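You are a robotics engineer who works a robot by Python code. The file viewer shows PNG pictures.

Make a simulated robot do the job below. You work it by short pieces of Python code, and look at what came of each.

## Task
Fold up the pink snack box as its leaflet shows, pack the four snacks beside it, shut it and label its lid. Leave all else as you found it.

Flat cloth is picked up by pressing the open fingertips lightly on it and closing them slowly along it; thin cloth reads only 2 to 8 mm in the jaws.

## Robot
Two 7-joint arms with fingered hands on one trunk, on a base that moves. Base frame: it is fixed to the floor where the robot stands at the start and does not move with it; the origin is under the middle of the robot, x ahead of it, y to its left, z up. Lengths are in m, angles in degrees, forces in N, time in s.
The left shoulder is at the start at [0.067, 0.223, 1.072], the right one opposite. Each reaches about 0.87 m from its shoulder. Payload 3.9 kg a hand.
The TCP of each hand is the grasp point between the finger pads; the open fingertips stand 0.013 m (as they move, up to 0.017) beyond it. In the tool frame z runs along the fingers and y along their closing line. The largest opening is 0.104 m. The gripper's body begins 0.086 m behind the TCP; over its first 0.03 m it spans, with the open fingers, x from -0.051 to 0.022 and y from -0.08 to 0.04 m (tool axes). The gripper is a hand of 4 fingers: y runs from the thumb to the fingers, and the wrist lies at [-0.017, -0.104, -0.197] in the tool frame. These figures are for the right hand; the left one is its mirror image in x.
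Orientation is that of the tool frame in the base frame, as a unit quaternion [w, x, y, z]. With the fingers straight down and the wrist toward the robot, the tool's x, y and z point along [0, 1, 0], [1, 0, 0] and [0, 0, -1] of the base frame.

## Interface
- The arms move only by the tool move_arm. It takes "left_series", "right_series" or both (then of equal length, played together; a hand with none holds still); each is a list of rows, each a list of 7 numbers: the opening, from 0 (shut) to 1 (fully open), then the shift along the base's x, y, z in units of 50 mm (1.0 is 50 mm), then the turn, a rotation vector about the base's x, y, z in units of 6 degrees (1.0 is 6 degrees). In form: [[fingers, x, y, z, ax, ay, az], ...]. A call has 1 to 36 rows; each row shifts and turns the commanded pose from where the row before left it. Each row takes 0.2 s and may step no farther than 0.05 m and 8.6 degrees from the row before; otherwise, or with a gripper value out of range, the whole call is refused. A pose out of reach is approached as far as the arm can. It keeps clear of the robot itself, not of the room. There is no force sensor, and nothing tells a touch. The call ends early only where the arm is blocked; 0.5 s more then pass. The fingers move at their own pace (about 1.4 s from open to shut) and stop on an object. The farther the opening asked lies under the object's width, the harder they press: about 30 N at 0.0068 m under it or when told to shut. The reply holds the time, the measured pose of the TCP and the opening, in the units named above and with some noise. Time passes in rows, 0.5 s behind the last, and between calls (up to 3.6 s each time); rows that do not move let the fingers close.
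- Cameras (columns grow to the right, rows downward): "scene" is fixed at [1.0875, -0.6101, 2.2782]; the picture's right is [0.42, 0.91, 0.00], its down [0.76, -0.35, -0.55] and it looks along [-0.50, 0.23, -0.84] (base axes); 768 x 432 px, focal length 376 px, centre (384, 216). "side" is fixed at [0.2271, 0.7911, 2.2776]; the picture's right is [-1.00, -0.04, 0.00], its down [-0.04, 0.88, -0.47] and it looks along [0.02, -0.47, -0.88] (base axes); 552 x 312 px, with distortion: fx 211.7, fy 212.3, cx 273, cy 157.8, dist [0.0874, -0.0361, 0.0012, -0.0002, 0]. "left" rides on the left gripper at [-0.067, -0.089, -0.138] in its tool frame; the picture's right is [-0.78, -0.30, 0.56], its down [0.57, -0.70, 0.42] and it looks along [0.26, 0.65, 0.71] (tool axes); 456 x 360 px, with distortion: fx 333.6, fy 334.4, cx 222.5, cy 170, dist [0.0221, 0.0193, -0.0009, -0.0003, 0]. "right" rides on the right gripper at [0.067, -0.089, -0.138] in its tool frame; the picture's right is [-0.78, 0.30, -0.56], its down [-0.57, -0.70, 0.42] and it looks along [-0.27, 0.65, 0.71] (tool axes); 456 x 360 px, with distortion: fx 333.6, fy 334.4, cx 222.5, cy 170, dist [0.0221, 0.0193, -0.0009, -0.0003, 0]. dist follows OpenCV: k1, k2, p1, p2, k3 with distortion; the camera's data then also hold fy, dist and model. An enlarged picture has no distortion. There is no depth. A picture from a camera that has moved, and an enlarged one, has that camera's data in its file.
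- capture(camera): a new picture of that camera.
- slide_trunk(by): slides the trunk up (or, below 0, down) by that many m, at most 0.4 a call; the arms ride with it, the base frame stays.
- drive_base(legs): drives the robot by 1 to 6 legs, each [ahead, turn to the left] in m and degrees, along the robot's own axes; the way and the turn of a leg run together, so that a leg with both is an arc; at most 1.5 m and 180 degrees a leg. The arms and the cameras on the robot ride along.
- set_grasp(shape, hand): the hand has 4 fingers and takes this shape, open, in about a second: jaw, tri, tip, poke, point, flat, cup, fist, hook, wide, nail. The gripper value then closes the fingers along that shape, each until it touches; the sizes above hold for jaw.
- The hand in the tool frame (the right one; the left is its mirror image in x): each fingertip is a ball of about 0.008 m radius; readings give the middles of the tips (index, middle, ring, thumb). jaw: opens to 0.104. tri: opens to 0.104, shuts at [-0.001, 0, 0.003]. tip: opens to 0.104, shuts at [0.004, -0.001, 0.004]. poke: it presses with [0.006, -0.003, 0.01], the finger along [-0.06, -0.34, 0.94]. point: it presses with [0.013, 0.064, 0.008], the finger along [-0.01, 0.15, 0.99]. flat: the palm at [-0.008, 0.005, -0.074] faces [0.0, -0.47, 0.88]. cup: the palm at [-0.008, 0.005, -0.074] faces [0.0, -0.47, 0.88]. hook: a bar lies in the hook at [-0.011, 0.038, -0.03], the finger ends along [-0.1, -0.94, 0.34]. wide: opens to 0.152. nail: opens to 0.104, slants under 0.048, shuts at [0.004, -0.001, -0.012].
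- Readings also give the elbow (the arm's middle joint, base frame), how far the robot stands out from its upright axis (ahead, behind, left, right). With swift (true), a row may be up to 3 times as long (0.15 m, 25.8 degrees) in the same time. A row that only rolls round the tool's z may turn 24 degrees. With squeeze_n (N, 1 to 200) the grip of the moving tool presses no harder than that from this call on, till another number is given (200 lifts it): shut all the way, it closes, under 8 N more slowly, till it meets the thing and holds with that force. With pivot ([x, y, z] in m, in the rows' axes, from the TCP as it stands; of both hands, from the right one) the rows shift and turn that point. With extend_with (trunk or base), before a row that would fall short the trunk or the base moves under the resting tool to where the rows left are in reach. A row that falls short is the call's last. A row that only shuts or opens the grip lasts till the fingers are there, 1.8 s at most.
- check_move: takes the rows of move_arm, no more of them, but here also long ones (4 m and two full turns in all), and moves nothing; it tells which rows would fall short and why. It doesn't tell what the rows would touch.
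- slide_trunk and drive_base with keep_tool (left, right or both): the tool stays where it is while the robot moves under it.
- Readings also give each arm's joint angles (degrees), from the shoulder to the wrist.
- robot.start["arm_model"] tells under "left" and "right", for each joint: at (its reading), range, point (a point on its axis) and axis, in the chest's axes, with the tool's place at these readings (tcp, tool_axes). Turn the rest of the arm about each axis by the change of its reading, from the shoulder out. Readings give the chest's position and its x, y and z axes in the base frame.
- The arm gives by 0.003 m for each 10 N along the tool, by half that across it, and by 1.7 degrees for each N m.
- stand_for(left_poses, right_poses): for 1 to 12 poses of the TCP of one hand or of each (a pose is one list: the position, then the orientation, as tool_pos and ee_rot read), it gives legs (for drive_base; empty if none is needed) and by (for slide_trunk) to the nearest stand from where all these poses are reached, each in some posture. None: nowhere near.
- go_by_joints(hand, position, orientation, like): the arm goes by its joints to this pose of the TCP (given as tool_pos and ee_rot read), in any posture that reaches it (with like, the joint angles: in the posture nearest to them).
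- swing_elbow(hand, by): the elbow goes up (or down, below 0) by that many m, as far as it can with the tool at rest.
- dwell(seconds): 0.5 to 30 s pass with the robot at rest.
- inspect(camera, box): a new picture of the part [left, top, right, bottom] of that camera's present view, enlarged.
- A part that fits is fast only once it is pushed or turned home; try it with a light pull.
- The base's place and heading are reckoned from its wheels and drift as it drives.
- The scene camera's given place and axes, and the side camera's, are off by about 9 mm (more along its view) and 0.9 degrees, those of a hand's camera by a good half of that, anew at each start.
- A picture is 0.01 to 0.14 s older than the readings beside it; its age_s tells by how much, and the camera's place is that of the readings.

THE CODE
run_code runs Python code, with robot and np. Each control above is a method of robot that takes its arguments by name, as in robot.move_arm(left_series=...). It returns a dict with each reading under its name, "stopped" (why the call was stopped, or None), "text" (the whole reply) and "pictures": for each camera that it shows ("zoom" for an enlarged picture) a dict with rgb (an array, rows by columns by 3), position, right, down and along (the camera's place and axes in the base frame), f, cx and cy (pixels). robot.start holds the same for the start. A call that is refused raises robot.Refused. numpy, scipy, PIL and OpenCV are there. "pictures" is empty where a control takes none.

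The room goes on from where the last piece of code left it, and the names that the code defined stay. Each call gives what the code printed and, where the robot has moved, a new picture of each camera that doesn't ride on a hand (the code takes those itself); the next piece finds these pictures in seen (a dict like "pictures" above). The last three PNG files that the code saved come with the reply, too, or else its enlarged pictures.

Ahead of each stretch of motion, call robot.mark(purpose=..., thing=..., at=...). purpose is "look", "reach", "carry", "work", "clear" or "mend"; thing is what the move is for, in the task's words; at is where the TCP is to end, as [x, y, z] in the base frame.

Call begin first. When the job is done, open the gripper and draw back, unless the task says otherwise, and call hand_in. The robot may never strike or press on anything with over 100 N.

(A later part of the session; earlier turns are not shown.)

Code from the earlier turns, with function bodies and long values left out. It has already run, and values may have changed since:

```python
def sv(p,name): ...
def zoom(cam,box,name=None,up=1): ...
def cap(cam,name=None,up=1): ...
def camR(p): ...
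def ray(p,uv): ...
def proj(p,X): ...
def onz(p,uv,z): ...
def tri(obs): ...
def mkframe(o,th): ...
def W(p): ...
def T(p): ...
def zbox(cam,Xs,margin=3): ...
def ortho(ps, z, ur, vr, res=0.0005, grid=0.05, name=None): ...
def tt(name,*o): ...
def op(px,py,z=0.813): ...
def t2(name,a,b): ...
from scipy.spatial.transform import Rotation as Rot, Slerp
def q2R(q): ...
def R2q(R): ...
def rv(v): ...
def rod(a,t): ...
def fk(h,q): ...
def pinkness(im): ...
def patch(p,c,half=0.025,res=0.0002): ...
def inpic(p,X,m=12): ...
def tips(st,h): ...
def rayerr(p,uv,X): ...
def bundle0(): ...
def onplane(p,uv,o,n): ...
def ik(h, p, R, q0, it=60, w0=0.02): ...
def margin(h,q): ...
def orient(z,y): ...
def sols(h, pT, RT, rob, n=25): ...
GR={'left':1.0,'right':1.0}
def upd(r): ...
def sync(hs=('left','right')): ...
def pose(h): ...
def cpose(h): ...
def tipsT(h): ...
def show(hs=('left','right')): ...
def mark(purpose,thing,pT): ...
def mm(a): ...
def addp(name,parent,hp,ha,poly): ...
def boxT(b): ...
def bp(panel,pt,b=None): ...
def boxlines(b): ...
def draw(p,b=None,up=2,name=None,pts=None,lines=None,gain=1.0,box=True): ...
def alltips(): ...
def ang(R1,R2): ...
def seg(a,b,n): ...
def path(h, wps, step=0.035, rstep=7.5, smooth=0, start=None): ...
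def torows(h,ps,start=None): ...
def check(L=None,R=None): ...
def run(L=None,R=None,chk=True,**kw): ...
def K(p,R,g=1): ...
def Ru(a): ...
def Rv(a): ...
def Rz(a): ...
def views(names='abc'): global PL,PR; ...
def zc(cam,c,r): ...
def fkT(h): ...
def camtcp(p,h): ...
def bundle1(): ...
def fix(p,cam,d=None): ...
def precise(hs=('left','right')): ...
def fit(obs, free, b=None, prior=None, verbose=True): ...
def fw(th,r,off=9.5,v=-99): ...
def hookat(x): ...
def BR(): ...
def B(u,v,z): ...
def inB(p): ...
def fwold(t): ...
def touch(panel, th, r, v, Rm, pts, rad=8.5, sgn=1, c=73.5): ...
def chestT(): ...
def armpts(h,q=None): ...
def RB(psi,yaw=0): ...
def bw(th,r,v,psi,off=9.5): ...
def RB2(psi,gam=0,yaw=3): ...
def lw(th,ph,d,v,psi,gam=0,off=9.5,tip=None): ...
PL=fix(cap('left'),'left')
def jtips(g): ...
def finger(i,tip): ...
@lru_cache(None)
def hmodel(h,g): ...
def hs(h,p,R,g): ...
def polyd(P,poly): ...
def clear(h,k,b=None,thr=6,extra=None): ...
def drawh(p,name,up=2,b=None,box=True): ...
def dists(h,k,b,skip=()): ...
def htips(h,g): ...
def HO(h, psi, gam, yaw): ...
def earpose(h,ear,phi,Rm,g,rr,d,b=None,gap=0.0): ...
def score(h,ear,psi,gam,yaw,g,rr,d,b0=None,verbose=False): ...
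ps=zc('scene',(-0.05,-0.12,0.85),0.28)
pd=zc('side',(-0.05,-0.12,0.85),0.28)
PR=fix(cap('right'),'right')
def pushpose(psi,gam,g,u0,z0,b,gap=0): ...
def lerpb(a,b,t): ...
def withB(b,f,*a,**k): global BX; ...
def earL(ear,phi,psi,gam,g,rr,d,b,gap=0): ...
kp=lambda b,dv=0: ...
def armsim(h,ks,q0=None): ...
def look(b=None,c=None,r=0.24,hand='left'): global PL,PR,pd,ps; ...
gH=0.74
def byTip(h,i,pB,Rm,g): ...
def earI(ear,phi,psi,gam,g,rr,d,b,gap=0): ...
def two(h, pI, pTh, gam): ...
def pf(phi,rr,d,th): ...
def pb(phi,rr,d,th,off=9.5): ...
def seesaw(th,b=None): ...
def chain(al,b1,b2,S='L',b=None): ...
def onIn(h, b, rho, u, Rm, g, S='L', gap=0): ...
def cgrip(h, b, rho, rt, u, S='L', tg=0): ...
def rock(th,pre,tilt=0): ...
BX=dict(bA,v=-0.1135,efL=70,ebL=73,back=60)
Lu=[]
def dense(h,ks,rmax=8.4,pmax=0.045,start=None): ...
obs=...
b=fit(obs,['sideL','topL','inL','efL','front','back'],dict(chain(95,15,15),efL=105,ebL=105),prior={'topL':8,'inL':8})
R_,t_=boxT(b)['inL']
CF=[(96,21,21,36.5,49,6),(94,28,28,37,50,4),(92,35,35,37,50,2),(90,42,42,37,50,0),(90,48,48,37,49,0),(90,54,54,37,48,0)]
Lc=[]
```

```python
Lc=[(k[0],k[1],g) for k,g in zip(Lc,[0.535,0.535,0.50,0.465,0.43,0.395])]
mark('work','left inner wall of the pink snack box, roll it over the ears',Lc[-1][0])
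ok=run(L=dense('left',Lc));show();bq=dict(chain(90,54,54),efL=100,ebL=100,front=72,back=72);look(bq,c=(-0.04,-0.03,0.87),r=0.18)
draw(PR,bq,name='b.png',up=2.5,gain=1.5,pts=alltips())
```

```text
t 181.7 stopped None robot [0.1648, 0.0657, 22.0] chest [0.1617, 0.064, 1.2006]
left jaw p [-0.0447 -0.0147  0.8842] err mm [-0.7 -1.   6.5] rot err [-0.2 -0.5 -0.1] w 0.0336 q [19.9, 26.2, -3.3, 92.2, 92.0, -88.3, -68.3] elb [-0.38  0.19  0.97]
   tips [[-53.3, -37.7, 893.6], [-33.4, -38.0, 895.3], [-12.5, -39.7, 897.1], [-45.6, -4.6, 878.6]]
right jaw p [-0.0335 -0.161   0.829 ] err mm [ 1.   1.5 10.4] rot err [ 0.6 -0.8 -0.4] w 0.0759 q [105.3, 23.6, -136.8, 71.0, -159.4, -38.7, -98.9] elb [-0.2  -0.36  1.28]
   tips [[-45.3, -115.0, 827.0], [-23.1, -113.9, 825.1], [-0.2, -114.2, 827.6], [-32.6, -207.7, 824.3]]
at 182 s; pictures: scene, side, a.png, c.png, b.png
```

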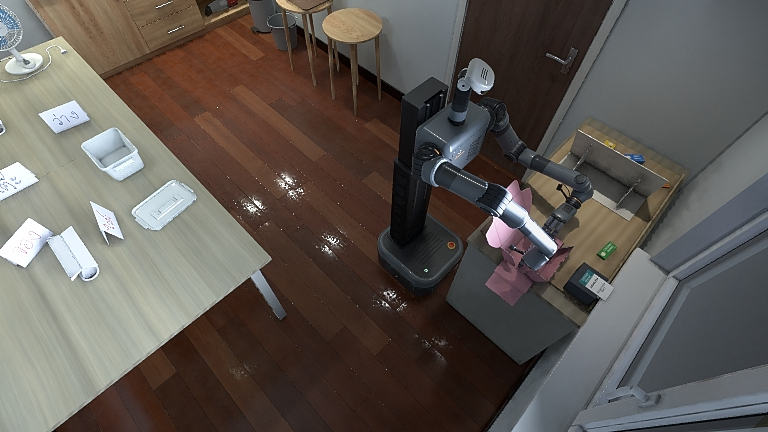

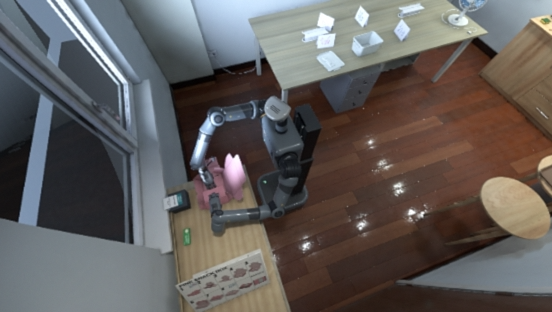

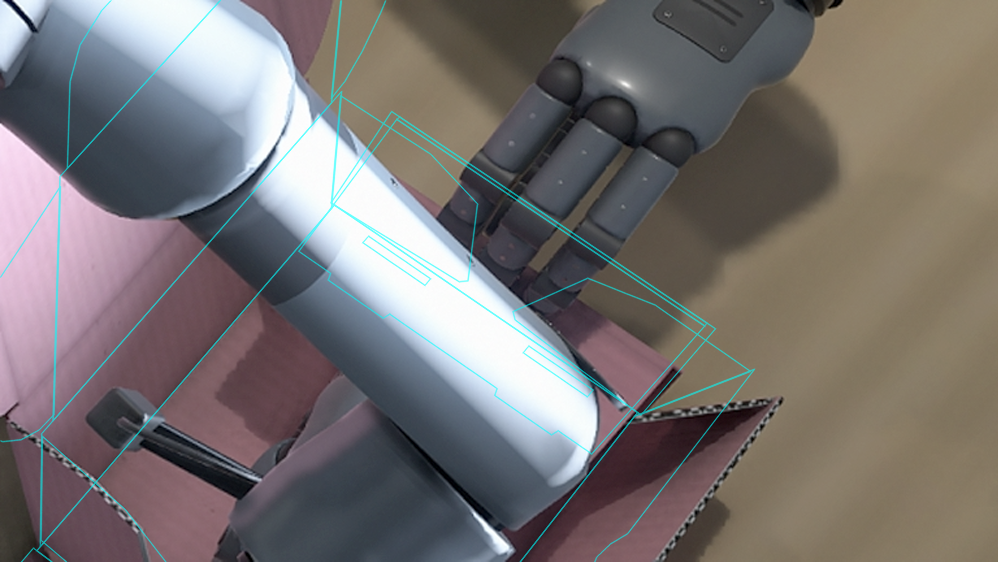

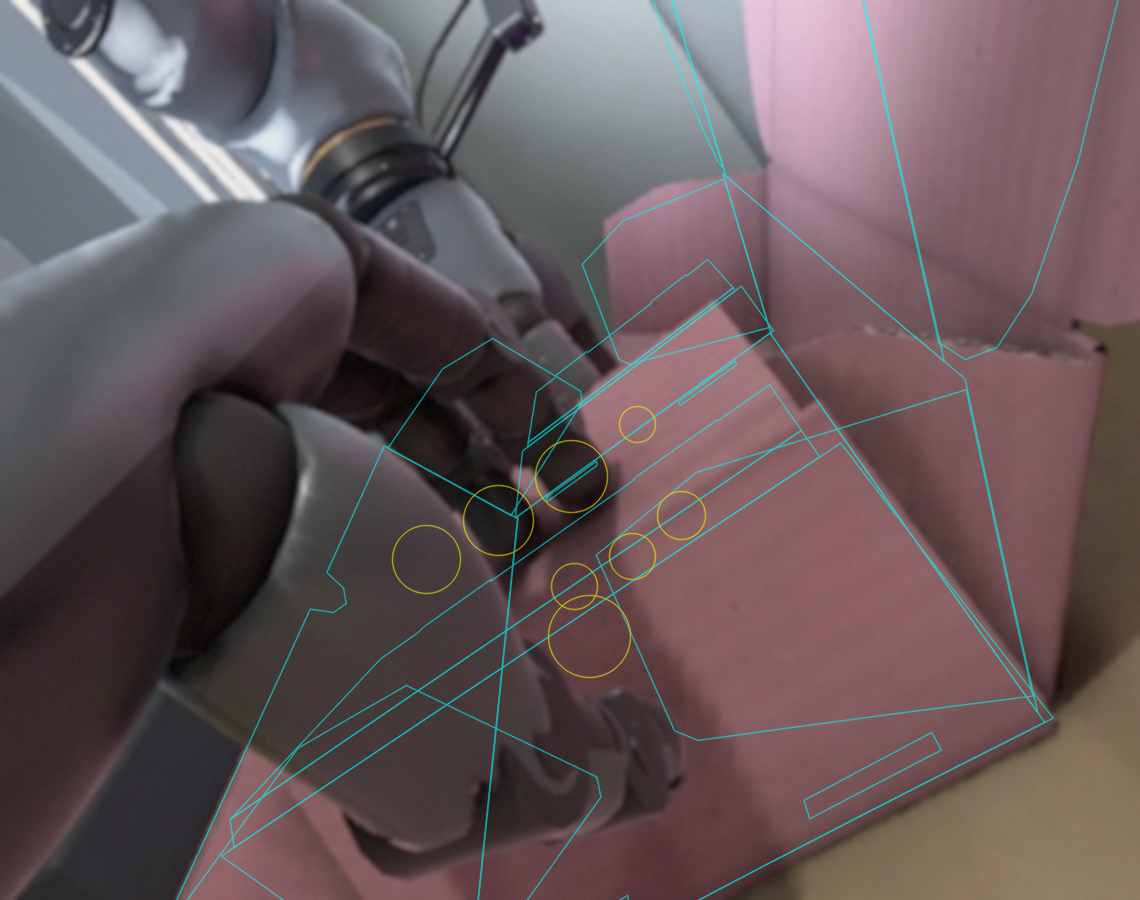

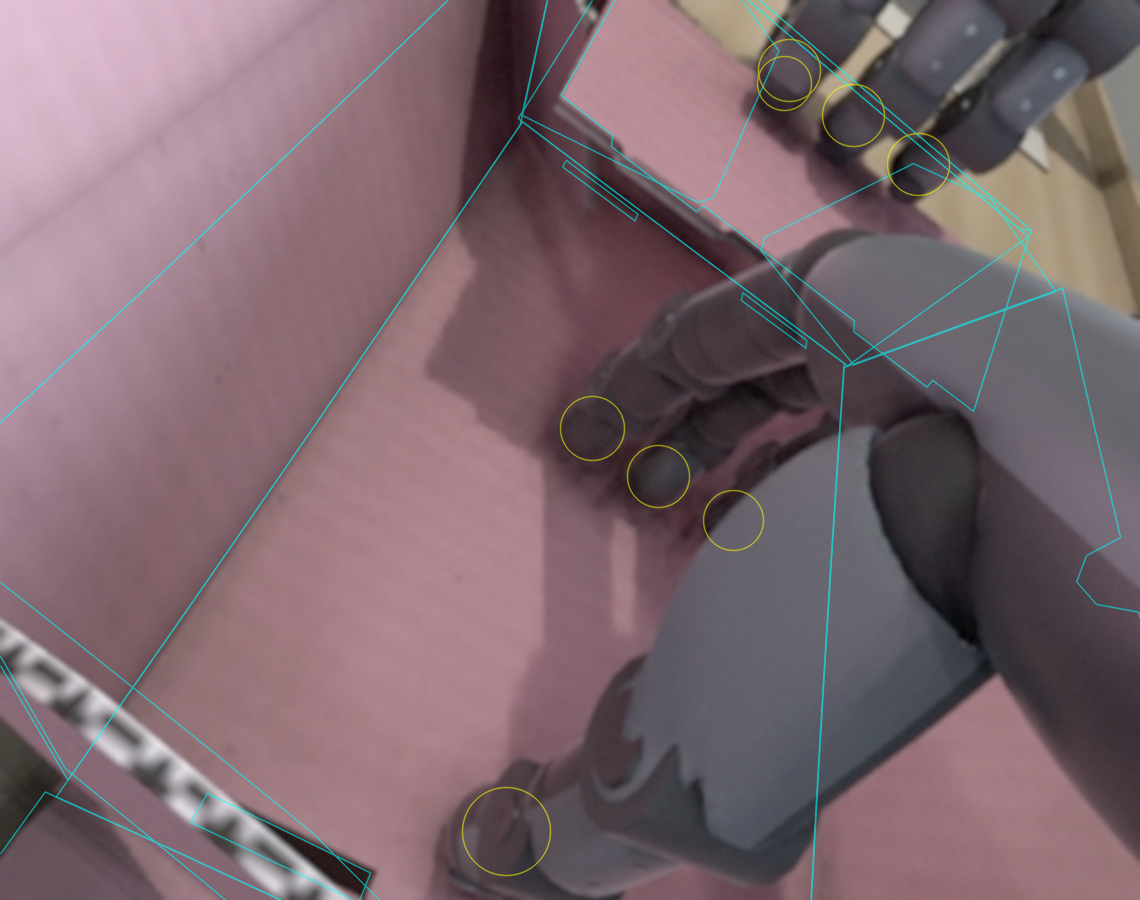

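```python
r=robot.capture(camera='left');print(r['text'][:1500]);upd(r);show(('left',))
obs=[(PL,'inL',(-68.2,266.3),(716,301),2.5),(PR,'inL',(-68.2,266.3),(555,103),2.5),(PL,'sideL',(-75.2,189.3),(818,400),2.5),(ps,'sideL',(75.2,189.3),(681,371),1.3),(ps,'front',(146.5,113),(779,399),1.3),(PL,'back',(-146.7,113),(1103,347),2.5),(PL,'ebL',(-141.5,158),(857,328),2.5),(PL,'inL',(-71.3,195),(795,397),2.5)]
b=fit(obs,['sideL','topL','inL','ebL','front','back'],dict(chain(110,40,40),efL=130,ebL=130),prior={'topL':12,'inL':12});b['efL']=b['ebL']
draw(PL,b,name='a.png',up=2.5,gain=1.5,pts=alltips());draw(pd,b,name='b.png',up=1.5,gain=1.5,pts=alltips());draw(ps,b,name='c.png',up=1.3,gain=1.5)
R_,t_=boxT(b)['inL'];print(np.round((tipsT('left')-t_)@R_*1000,1))
```

```text
taken
t 181.7 stopped None robot [0.1648, 0.0657, 22.0] chest [0.1617, 0.064, 1.2006]
left jaw p [-0.0447 -0.0147  0.8842] err mm [-0.7 -1.   6.5] rot err [-0.2 -0.5 -0.1] w 0.0336 q [19.9, 26.2, -3.3, 92.2, 92.0, -88.3, -68.3] elb [-0.38  0.19  0.97]
   tips [[-53.3, -37.7, 893.6], [-33.4, -38.0, 895.3], [-12.5, -39.7, 897.1], [-45.6, -4.6, 878.6]]
{'sideL': np.float64(109.8), 'topL': np.float64(46.6), 'inL': np.float64(25.0), 'ebL': np.float64(146.2), 'front': np.float64(59.4), 'back': np.float64(56.0)} res mm [1.4 1.1 0.9 0.7 0.3 0.3 1.3 2.4]
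[[-24.6 203.9  -8.6]
 [ -4.7 204.5 -10.3]
 [ 16.1 206.4 -12.2]
 [-16.4 171.3   7.2]]
at 182 s; pictures: a.png, b.png, c.png
```

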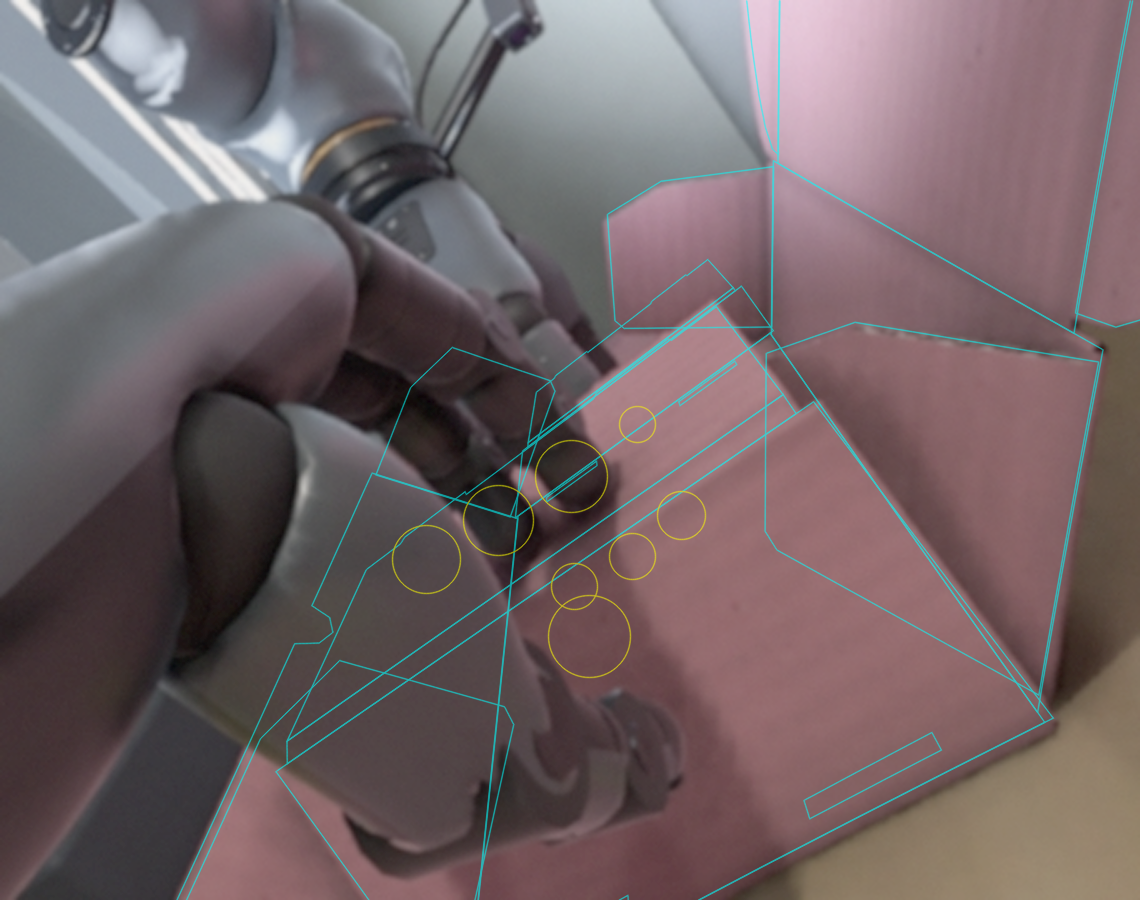

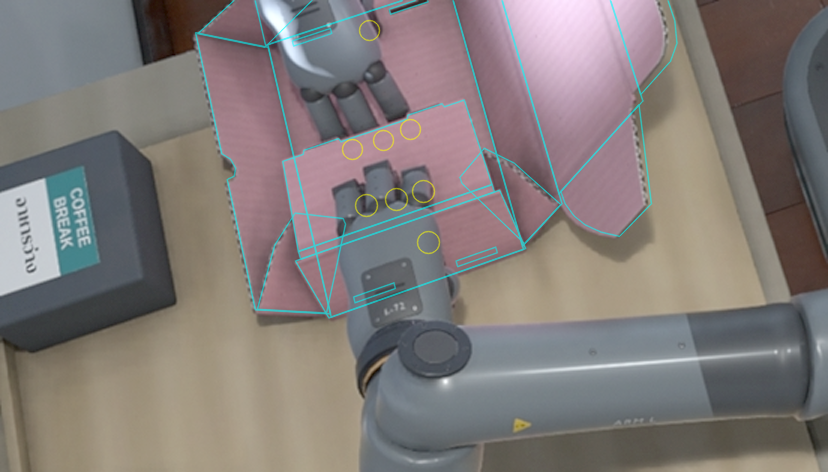

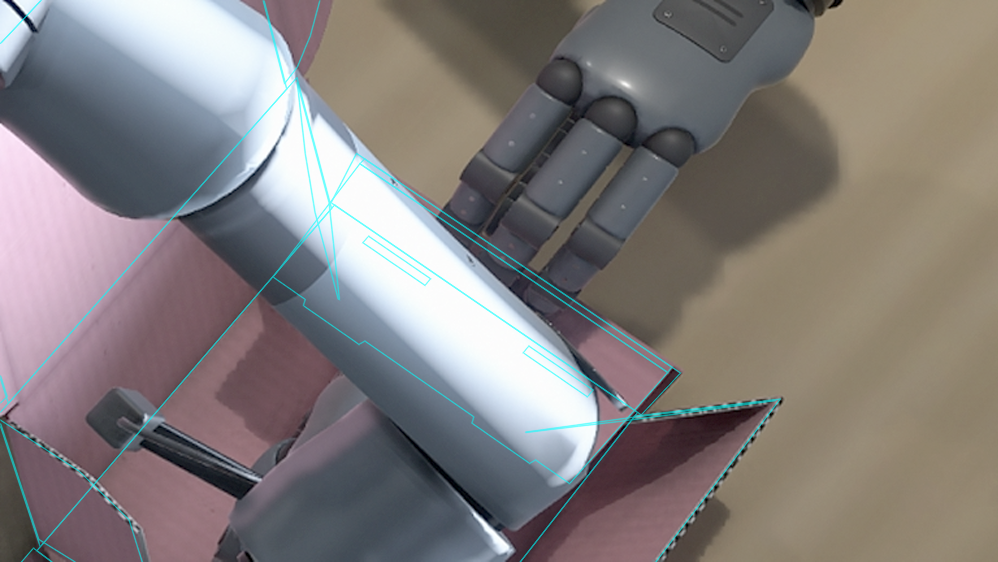

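```python
BX.update(front=59.4,back=56);bnow=dict(b)
kt,gam=cgrip('left',chain(85,29,15),61,50,-15);print(gam,kt[2],np.round(inB(kt[0])))
p0,R0=cpose('left');f0=p0+R0@htips('left',0.395)[1];f1=kt[0]+kt[1]@htips('left',kt[2])[1]
Lb=[]
for t,tr,g,dv in ((0.14,0.08,0.395,0),(0.3,0.25,0.46,-3),(0.5,0.45,0.54,-5),(0.7,0.65,0.62,-5),(0.87,0.85,0.69,-3),(1,1,kt[2],0)):
    Rm=rv(Rot.from_matrix(kt[1]@R0.T).as_rotvec()*tr)@R0;f=f0+(f1-f0)*t+[0,dv/1000,0]
    Lb.append(K(f-Rm@htips('left',g)[1],Rm,g));print(np.round(inB(f)),np.round(inB(Lb[-1][0]+Rm@htips('left',g)[3])))
mark('mend','left inner wall of the pink snack box, let it back up to free the ears',Lb[-1][0])
ok=run(L=dense('left',Lb));show();bq=dict(chain(85,29,15),efL=88,ebL=88);look(bq,c=(-0.04,-0.03,0.87),r=0.18)
```

```text
25.034597807576663 0.7359633228439635 [-15. 111.  92.]
[-4. 75. 82.] [-15. 125.  54.]
[-4. 74. 92.] [-15. 126.  54.]
[ -4.  75. 103.] [-15. 128.  53.]
[ -4.  78. 115.] [-15. 130.  52.]
[ -4.  83. 125.] [-15. 129.  50.]
[ -4.  88. 132.] [-15. 129.  49.]
t 184.4 stopped None robot [0.1648, 0.0657, 22.0] chest [0.1617, 0.0661, 1.2005]
left jaw p [-0.0431 -0.0029  0.9068] err mm [ 1.1 -0.5  1.3] rot err [ 0.1 -0.6  0.3] w 0.0691 q [21.5, 18.2, 12.0, 69.4, 116.0, -98.8, -84.4] elb [-0.37  0.16  0.96]
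   tips [[-53.3, -23.8, 940.4], [-32.7, -25.8, 944.7], [-8.9, -22.7, 948.2], [-43.0, 8.6, 873.2]]
right jaw p [-0.0348 -0.1597  0.8271] err mm [-0.3  2.8  8.5] rot err [ 0.8 -0.8 -0.3] w 0.0776 q [105.3, 23.7, -136.7, 71.1, -159.4, -38.7, -99.0] elb [-0.2  -0.36  1.28]
   tips [[-46.6, -113.7, 825.1], [-24.2, -113.1, 823.6], [-1.6, -112.8, 825.8], [-33.8, -206.4, 822.3]]
at 184 s; pictures: scene, side, a.png, b.png, c.png
```

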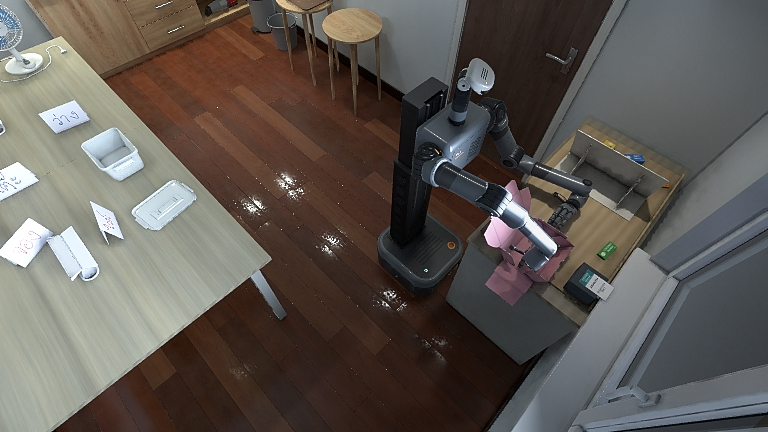

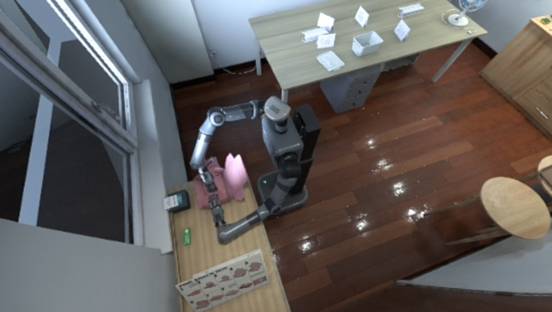

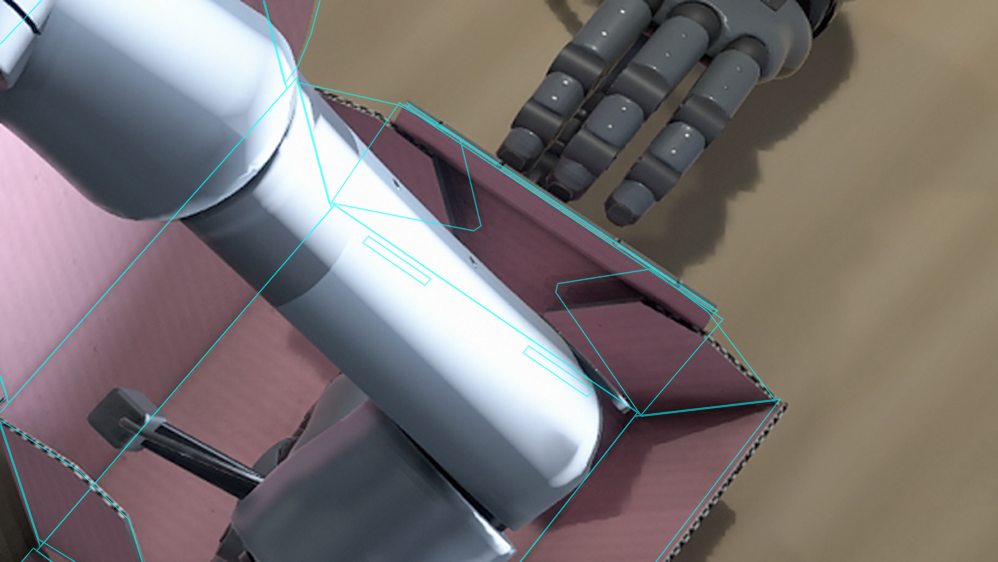

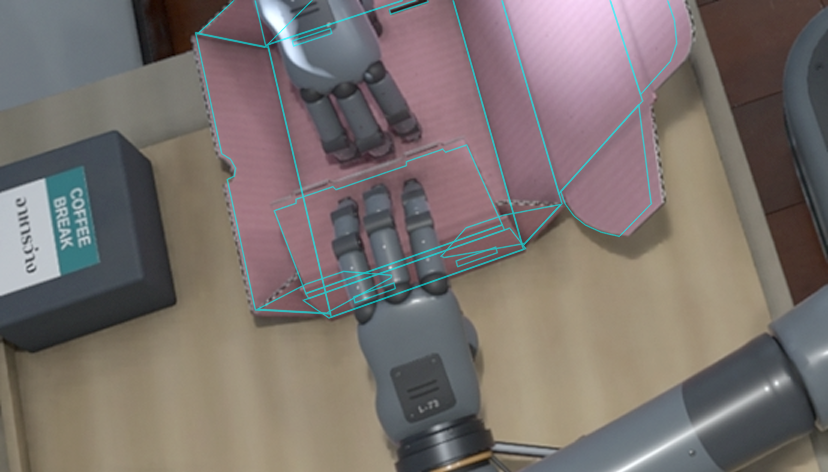

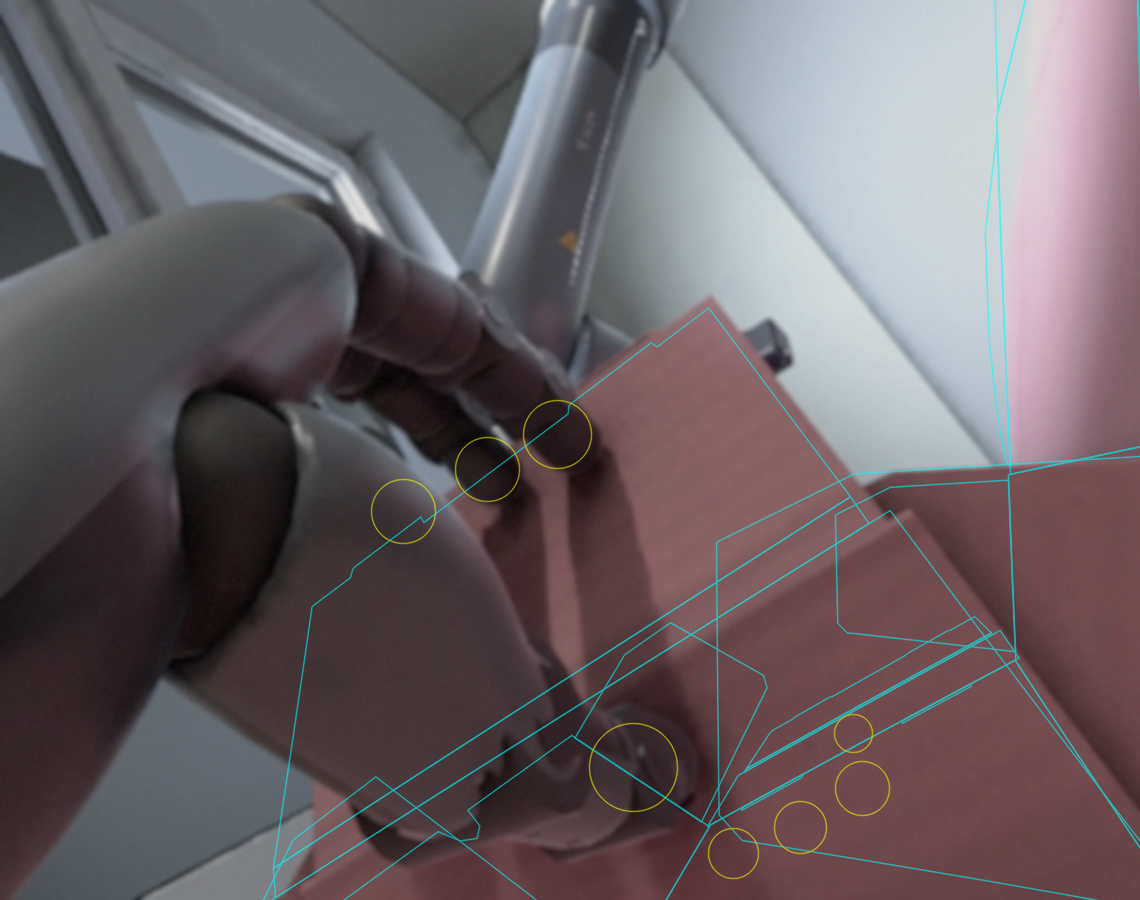

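```python
obs=[(PL,'inL',(-68.2,266.3),(711,295),2.5),(pd,'inL',(-68.2,266.3),(464,139),1.5),(pd,'inL',(68.2,266.3),(268,199),1.5),(PL,'sideL',(-75.2,189.3),(910,510),2.5),(ps,'inL',(68.2,266.3),(716,311),1.3),(ps,'efL',(129,182),(643,301),1.3),(ps,'ebL',(-129,182),(433,158),1.3),(ps,'front',(146.5,113),(786,404),1.3),(pd,'back',(-146.7,113),(566,203),1.5),(pd,'front',(146.5,113),(253,312),1.5),(pd,'dustL',(-210,168.5),(631,234),1.5)]
b=fit(obs,['sideL','topL','inL','efL','ebL','front','back'],dict(chain(90,20,15),efL=105,ebL=105),prior={'topL':8,'inL':8})
draw(PL,b,name='a.png',up=2.5,gain=1.5,pts=alltips());draw(PR,b,name='b.png',up=2.5,gain=1.5,pts=alltips());draw(ps,b,name='c.png',up=1.3,gain=1.5)
R_,t_=boxT(b)['inL'];print(np.round((tipsT('left')-t_)@R_*1000,1))
print(np.round((bp('efL',[(129,182),(141.5,158)],b)-t_)@R_*1000,1),np.round((bp('ebL',[(-129,182),(-141.5,158)],b)-t_)@R_*1000,1))
```

```text
{'sideL': np.float64(93.5), 'topL': np.float64(17.2), 'inL': np.float64(12.6), 'efL': np.float64(101.7), 'ebL': np.float64(101.3), 'front': np.float64(56.7), 'back': np.float64(53.0)} res mm [2.1 2.2 2.5 3.1 1.7 0.4 2.9 0.8 0.2 1.1 2.3]
[[-24.5 245.4 -10.6]
 [ -3.9 250.3 -11. ]
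 [ 20.  251.7 -15.3]
 [-13.7 171.5  -0.6]]
[[ 47.1 204.7   6.1]
 [ 73.6 200.    3.4]] [[-52.5 205.8   4.9]
 [-78.8 199.8   3.3]]
at 184 s; pictures: a.png, b.png, c.png
```

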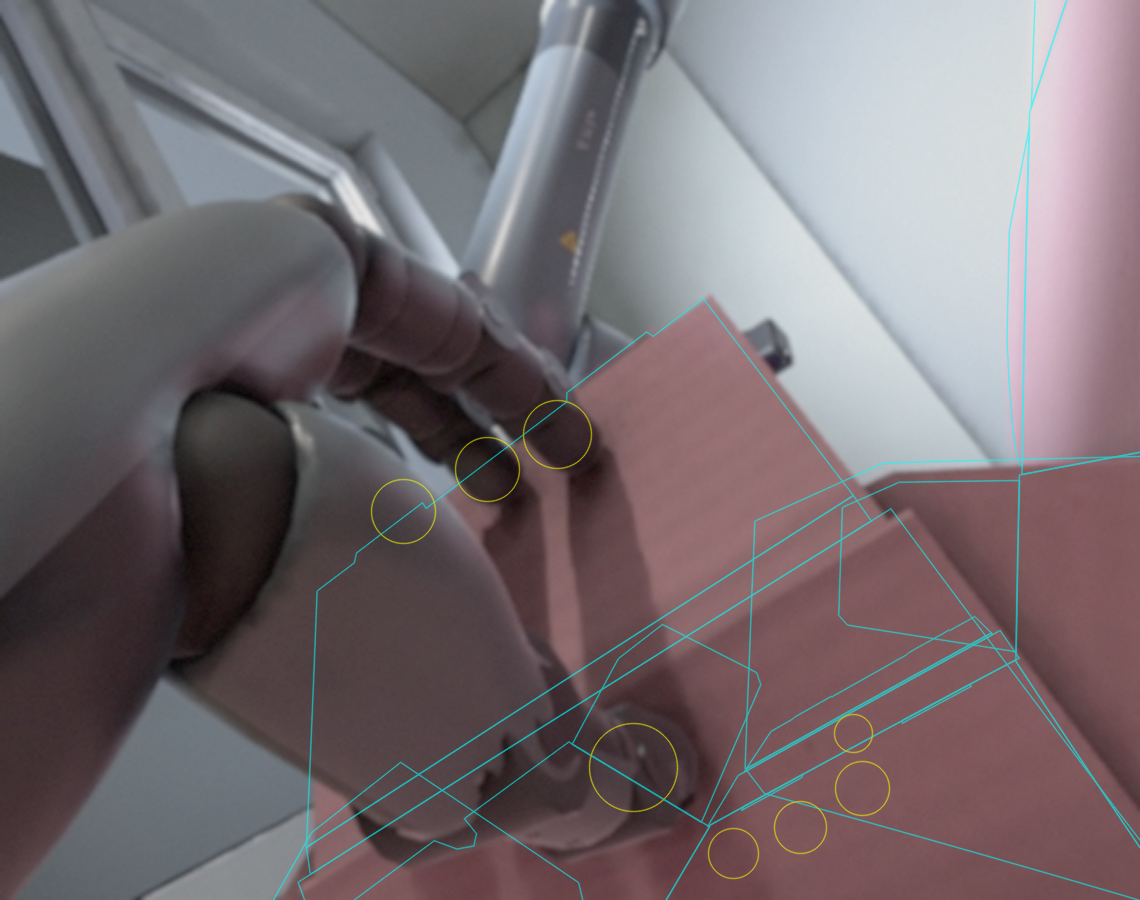

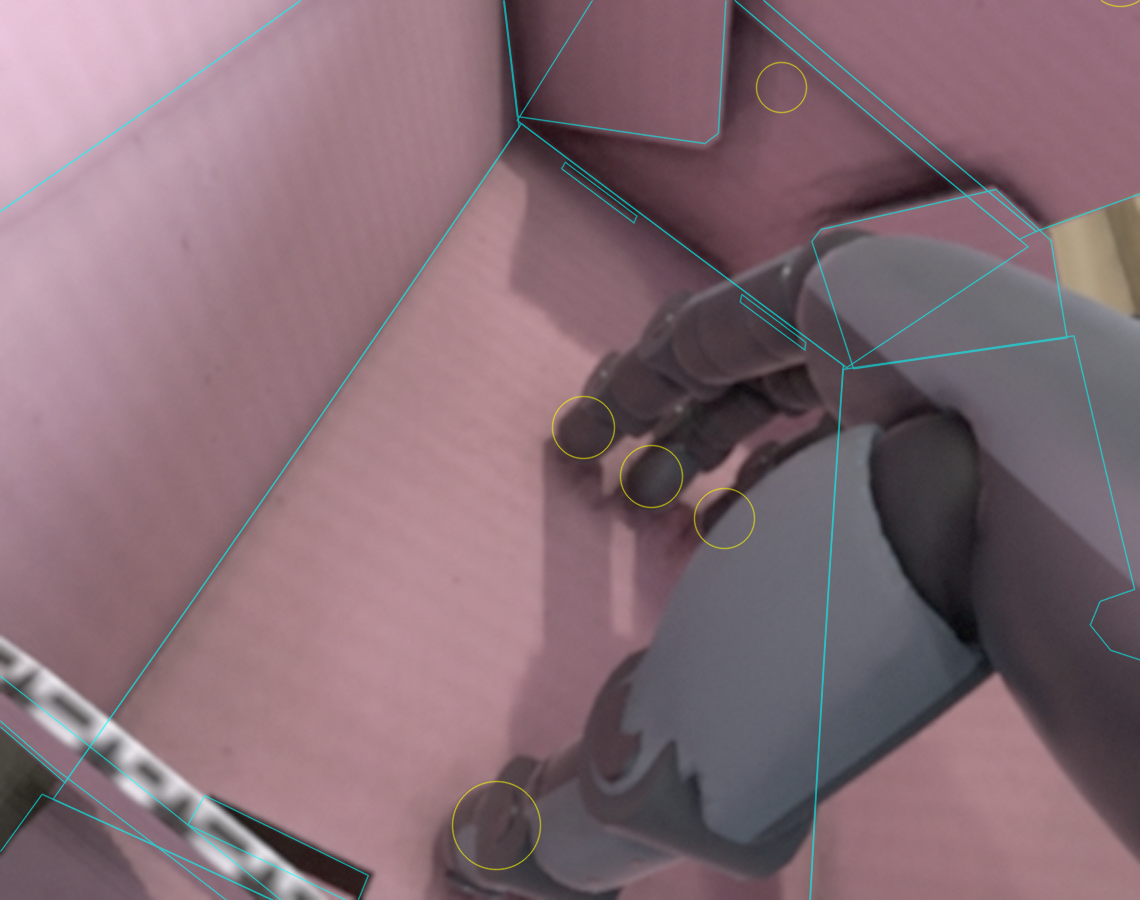

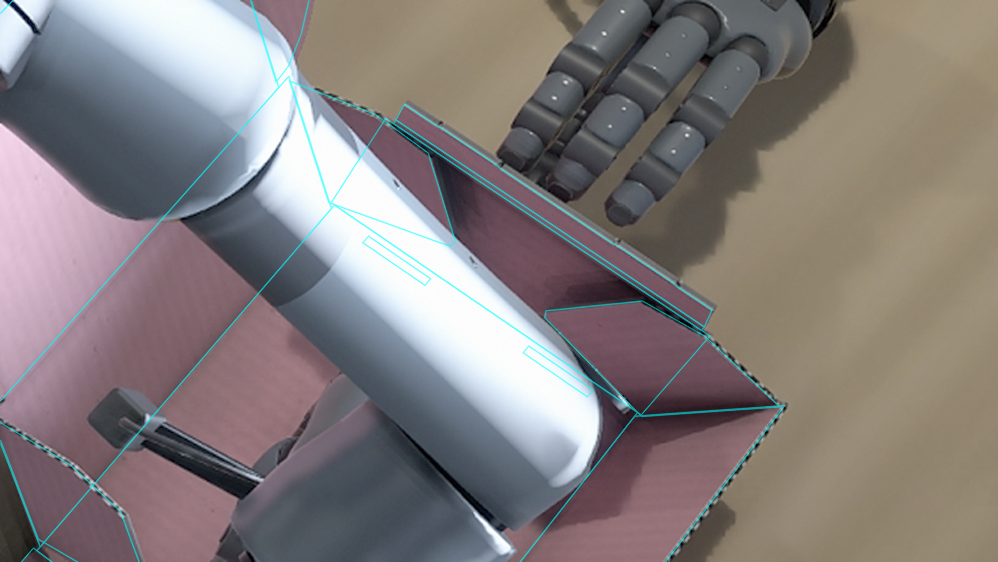

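```python
BX.update(front=56.7,back=53);bnow=dict(b)
for g in (0,0.2,0.4,0.6,0.8,1):
    J=finger(1,jtips(g)[1]);d=J[3]-J[2] if len(J)>3 else jtips(g)[1]-J[2];print(g,round(np.degrees(np.arctan2(-d[1],d[2])),1),np.round(np.array(J)[:,1:]*1000).tolist())
CF=[(91,21,15,59,38,4),(90,26,19,62,29,4),(89,33,24,63,24,3),(87,41,30,62,23,2)]
Lc=[]
for al,b1,b2,rho,rt,tg in CF:
    b_=chain(al,b1,b2);k,gam=cgrip('left',b_,rho,rt,-15,tg=tg);Lc.append(k);print(al+b1+b2,round(gam),round(k[2],3),np.round(inB(k[0])),clear('left',k,b_,6,extra=K(*pose('right'),gH)))
```

```text
0 50.0 [[32.0, -83.0], [33.0, -29.0], [20.0, -6.0], [8.0, 4.0]]
0.2 49.5 [[32.0, -83.0], [42.0, -30.0], [31.0, -6.0], [18.0, 4.0]]
0.4 45.1 [[32.0, -83.0], [49.0, -32.0], [40.0, -7.0], [29.0, 4.0]]
0.6 37.3 [[32.0, -83.0], [54.0, -34.0], [49.0, -8.0], [39.0, 4.0]]
0.8 26.1 [[32.0, -83.0], [58.0, -36.0], [57.0, -10.0], [50.0, 4.0]]
1 10.8 [[32.0, -83.0], [60.0, -37.0], [63.0, -11.0], [60.0, 5.0]]
127 24 0.844 [-15. 109.  86.] ['ebL/thumb2 2', 'sideL/thumbtip 4', 'inL/midtip -0']
135 27 0.942 [-15. 105.  81.] ['ebL/thumb2 5', 'sideL/thumbtip 4', 'inL/midtip -0']
146 31 0.961 [-15. 100.  74.] ['sideL/thumbtip 3', 'inL/midtip -0']
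158 36 0.906 [-15.  97.  68.] ['sideL/thumbtip 2', 'inL/midtip 0']
at 184 s; pictures: none, as the robot has not moved
```

```python
Lc=[(k[0],k[1],g) for k,g in zip(Lc,[0.85,0.945,0.945,0.905])]
mark('work','left inner wall of the pink snack box, roll it over the ears',Lc[-1][0])
ok=run(L=dense('left',Lc));show(('left',));bq=dict(chain(90,38,28),efL=108,ebL=108);look(bq,c=(-0.04,-0.03,0.87),r=0.18)
draw(PR,bq,name='b.png',up=2.5,gain=1.5,pts=alltips())
```

```text
t 185.7 stopped None robot [0.1648, 0.0657, 22.0] chest [0.1617, 0.0659, 1.2005]
left jaw p [-0.043  -0.0172  0.8838] err mm [ 1.  -0.5  2.3] rot err [-0.3 -0.5  0.3] w 0.0951 q [20.2, 19.0, 7.1, 75.3, 108.2, -94.2, -82.7] elb [-0.38  0.16  0.96]
   tips [[-55.0, -53.3, 925.9], [-31.7, -52.9, 928.1], [-8.5, -49.8, 928.6], [-43.3, 13.7, 837.3]]
at 186 s; pictures: scene, side, a.png, c.png, b.png
```

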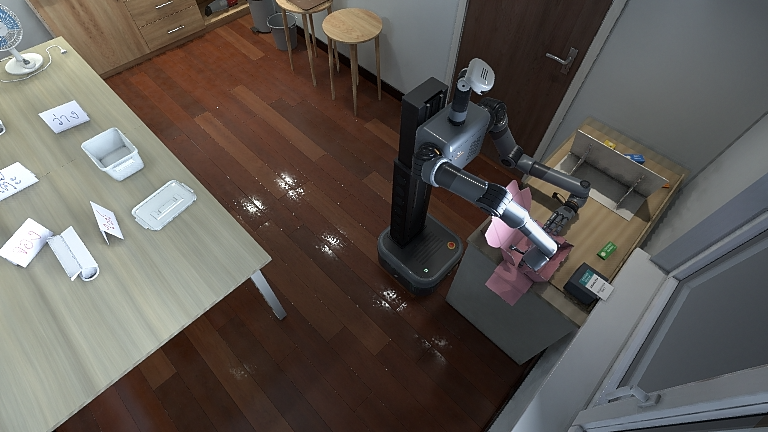

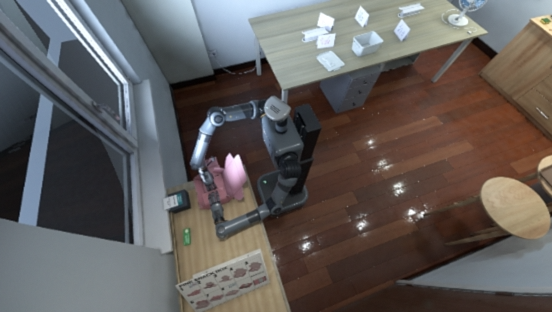

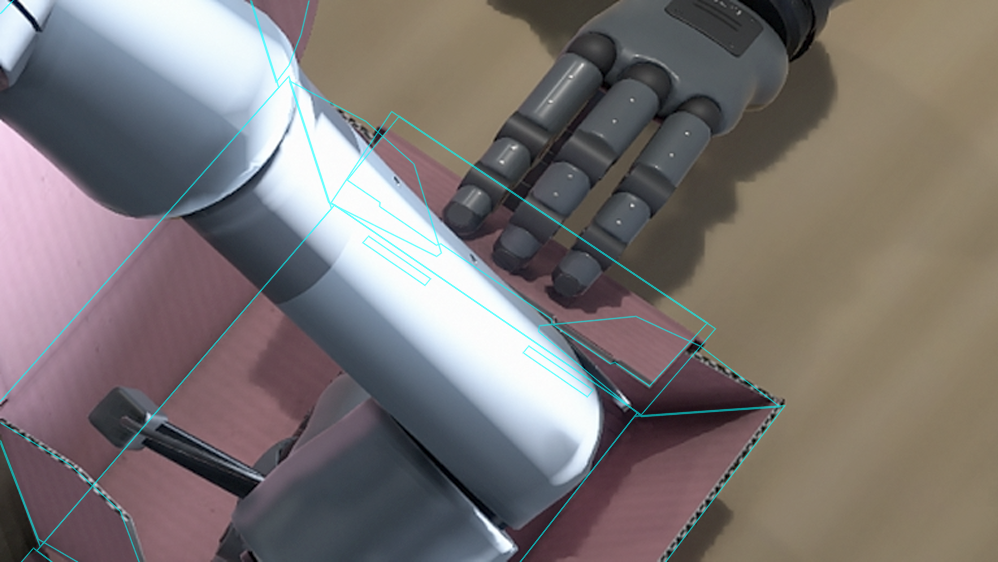

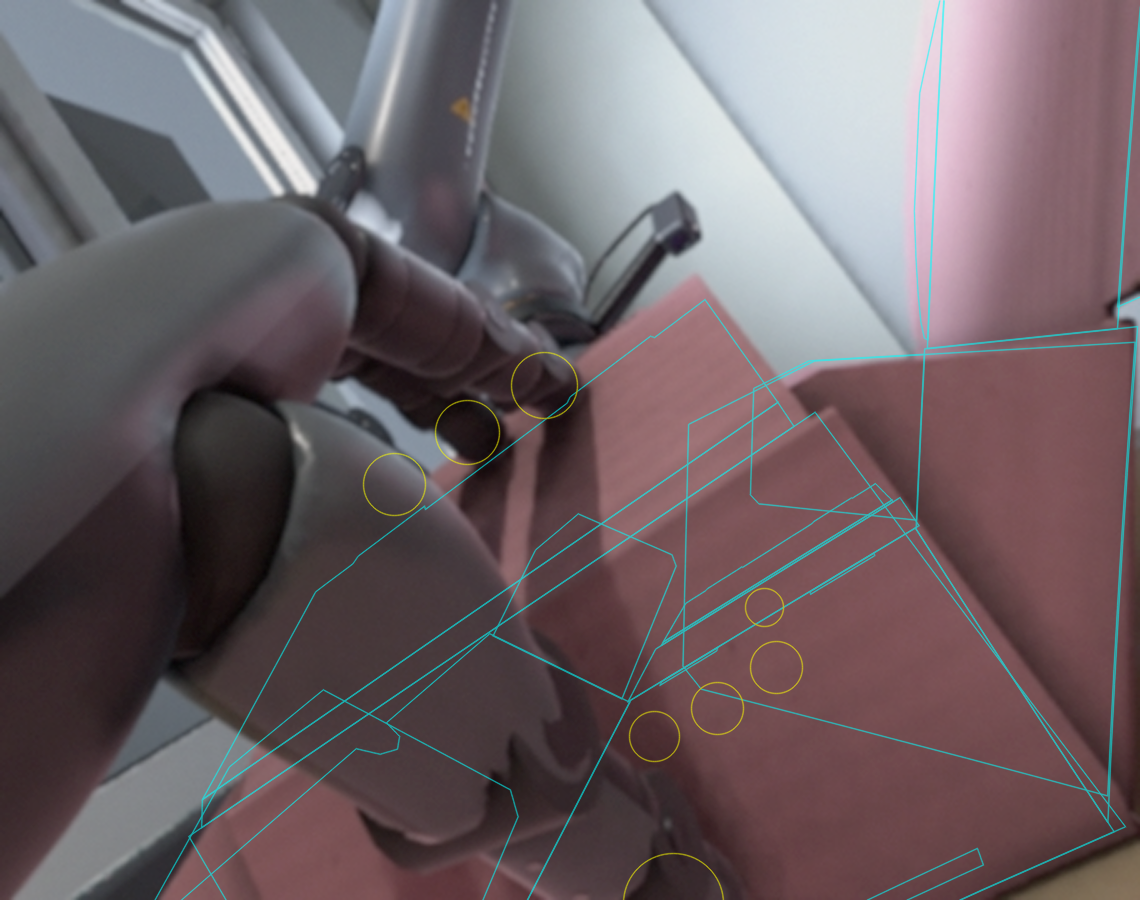

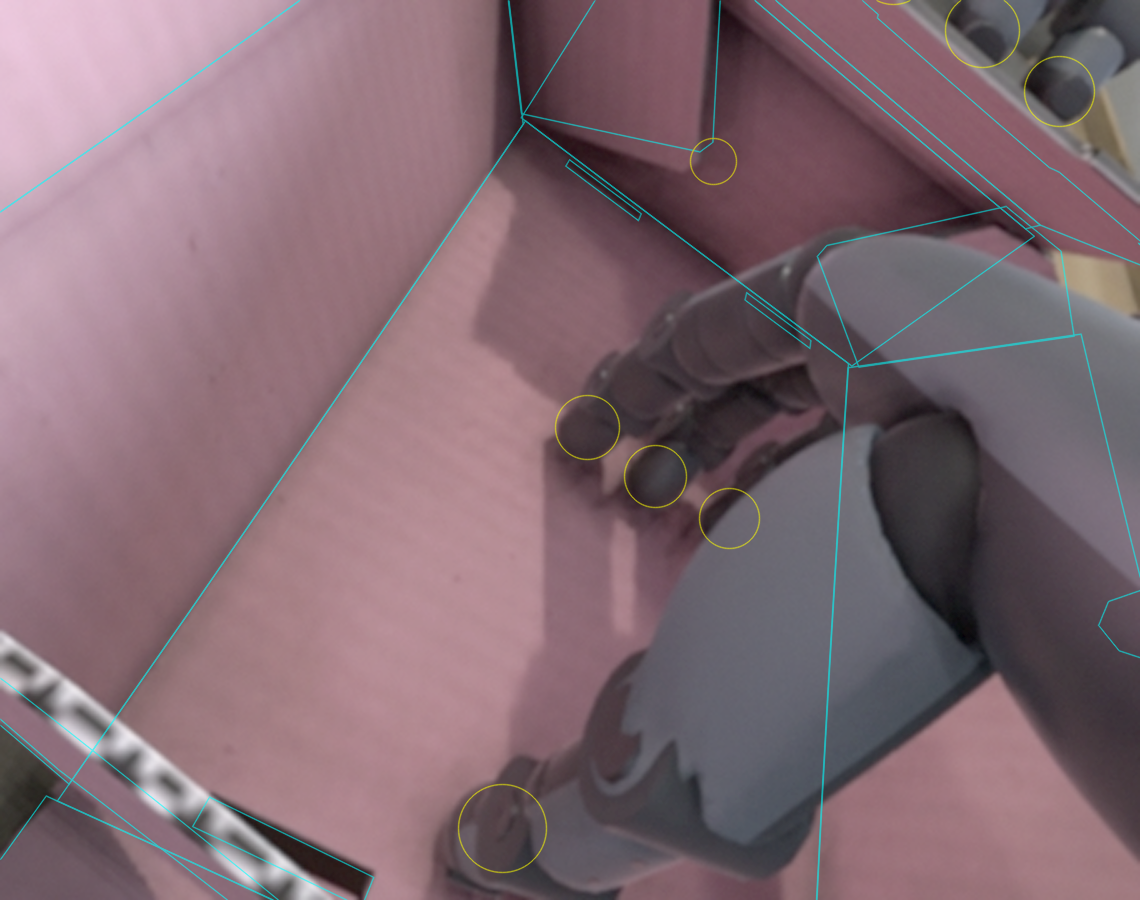

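```python
obs=[(PL,'inL',(-68.2,266.3),(695,274),2.5),(ps,'inL',(68.2,266.3),(650,383),1.3),(PL,'sideL',(-75.2,189.3),(832,407),2.5),(ps,'sideL',(75.2,189.3),(704,340),1.3),(PR,'ebL',(-77.3,178),(684,171),2.5),(PR,'efL',(129,182),(998,227),2.5),(ps,'front',(146.5,113),(782,402),1.3),(PL,'back',(-146.7,113),(1134,322),2.5),(PL,'ebL',(-141.5,158),(818,368),2.5),(PL,'sideL',(-75.2,115.5),(1137,826),2.5)]
b=fit(obs,['sideL','topL','inL','efL','ebL','front','back','u','v','yaw'],dict(chain(95,30,22),efL=110,ebL=110),prior={'topL':8,'inL':8,'u':2,'v':1.5,'yaw':0.7})
R_,t_=boxT(b)['inL'];print(np.round((tipsT('left')-t_)@R_*1000,1))
print(np.round((bp('efL',[(129,182),(141.5,158)],b)-t_)@R_*1000,1),np.round((bp('ebL',[(-129,182),(-141.5,158)],b)-t_)@R_*1000,1))
z=fix(zoom('left',[280,100,400,220]),'left');draw(z,b,name='a.png',up=1.5,gain=1.8)
z=fix(zoom('right',[340,30,456,130]),'right');draw(z,b,name='b.png',up=1.5,gain=1.8)
```

```text
{'sideL': np.float64(96.4), 'topL': np.float64(30.6), 'inL': np.float64(22.4), 'efL': np.float64(115.1), 'ebL': np.float64(115.4), 'front': np.float64(57.8), 'back': np.float64(54.9), 'u': np.float64(-28.6), 'v': np.float64(-113.2), 'yaw': np.float64(0.8)} res mm [0.5 0.6 1.7 0.5 1.2 0.8 0.8 1.1 0.6 0.5]
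[[-25.5 250.1  -7.5]
 [ -2.2 251.1  -9.5]
 [ 21.  249.  -11.3]
 [-12.9 147.4  34.7]]
[[ 49.9 214.3   8.4]
 [ 74.9 205.    4.1]] [[-54.  215.1   7.7]
 [-78.9 205.1   4.4]]
at 186 s; pictures: a.png, b.png
```

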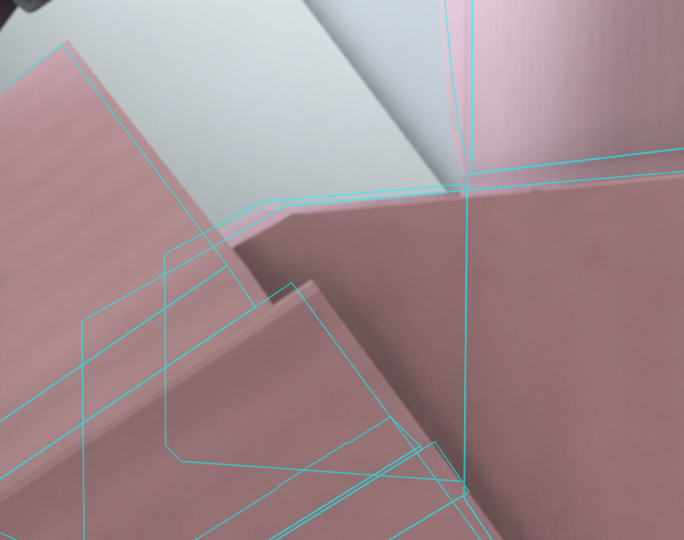

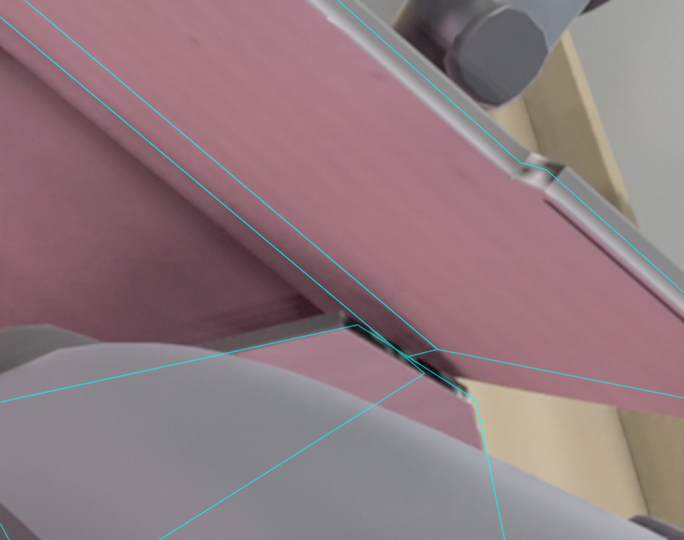

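```python
BX.update(front=57.8,back=54.9,u=-0.0284);bnow=dict(b)
CF=[(95,31,23,54.5,17,6),(91,35,26,54,13,4),(87,39,30,54,12,3)]
Lc=[]
for al,b1,b2,rho,rt,tg in CF:
    b_=chain(al,b1,b2);k,gam=cgrip('left',b_,rho,rt,-15,tg=tg);Lc.append(k);print(al+b1+b2,round(gam),round(k[2],3),np.round(inB(k[0])),clear('left',k,b_,6,extra=K(*pose('right'),gH)))
```

```text
149 33 0.967 [-15.  99.  68.] ['inL/midtip 0']
152 31 0.967 [-15. 100.  64.] ['sideL/thumbtip 4', 'inL/midtip 0', 'BOARD/thumbtip 6']
156 30 0.94 [-15. 102.  62.] ['sideL/thumbtip 3', 'inL/midtip 0', 'BOARD/thumbtip 4']
at 186 s; pictures: none, as the robot has not moved
```

```python
Lc=[(k[0],k[1],g) for k,g in zip(Lc,[0.97,0.97,0.935])]
mark('work','left inner wall of the pink snack box, draw the fold over the ears',Lc[-1][0])
ok=run(L=dense('left',Lc));show(('left',));bq=dict(chain(87,39,30),efL=102,ebL=102);look(bq,c=(-0.04,-0.03,0.87),r=0.18)
draw(PR,bq,name='b.png',up=2.5,gain=1.5,pts=alltips())
```

```text
t 186.8 stopped None robot [0.1648, 0.0657, 22.0] chest [0.1616, 0.0659, 1.2005]
left jaw p [-0.0445 -0.0116  0.8766] err mm [0.4 0.4 1.5] rot err [ 0.1 -0.4  0.3] w 0.0936 q [21.4, 17.8, 9.5, 68.3, 111.7, -97.4, -87.1] elb [-0.37  0.16  0.96]
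   tips [[-56.6, -41.9, 921.4], [-32.7, -43.3, 924.2], [-10.6, -38.7, 925.0], [-44.2, 15.3, 826.2]]
at 187 s; pictures: scene, side, a.png, c.png, b.png
```

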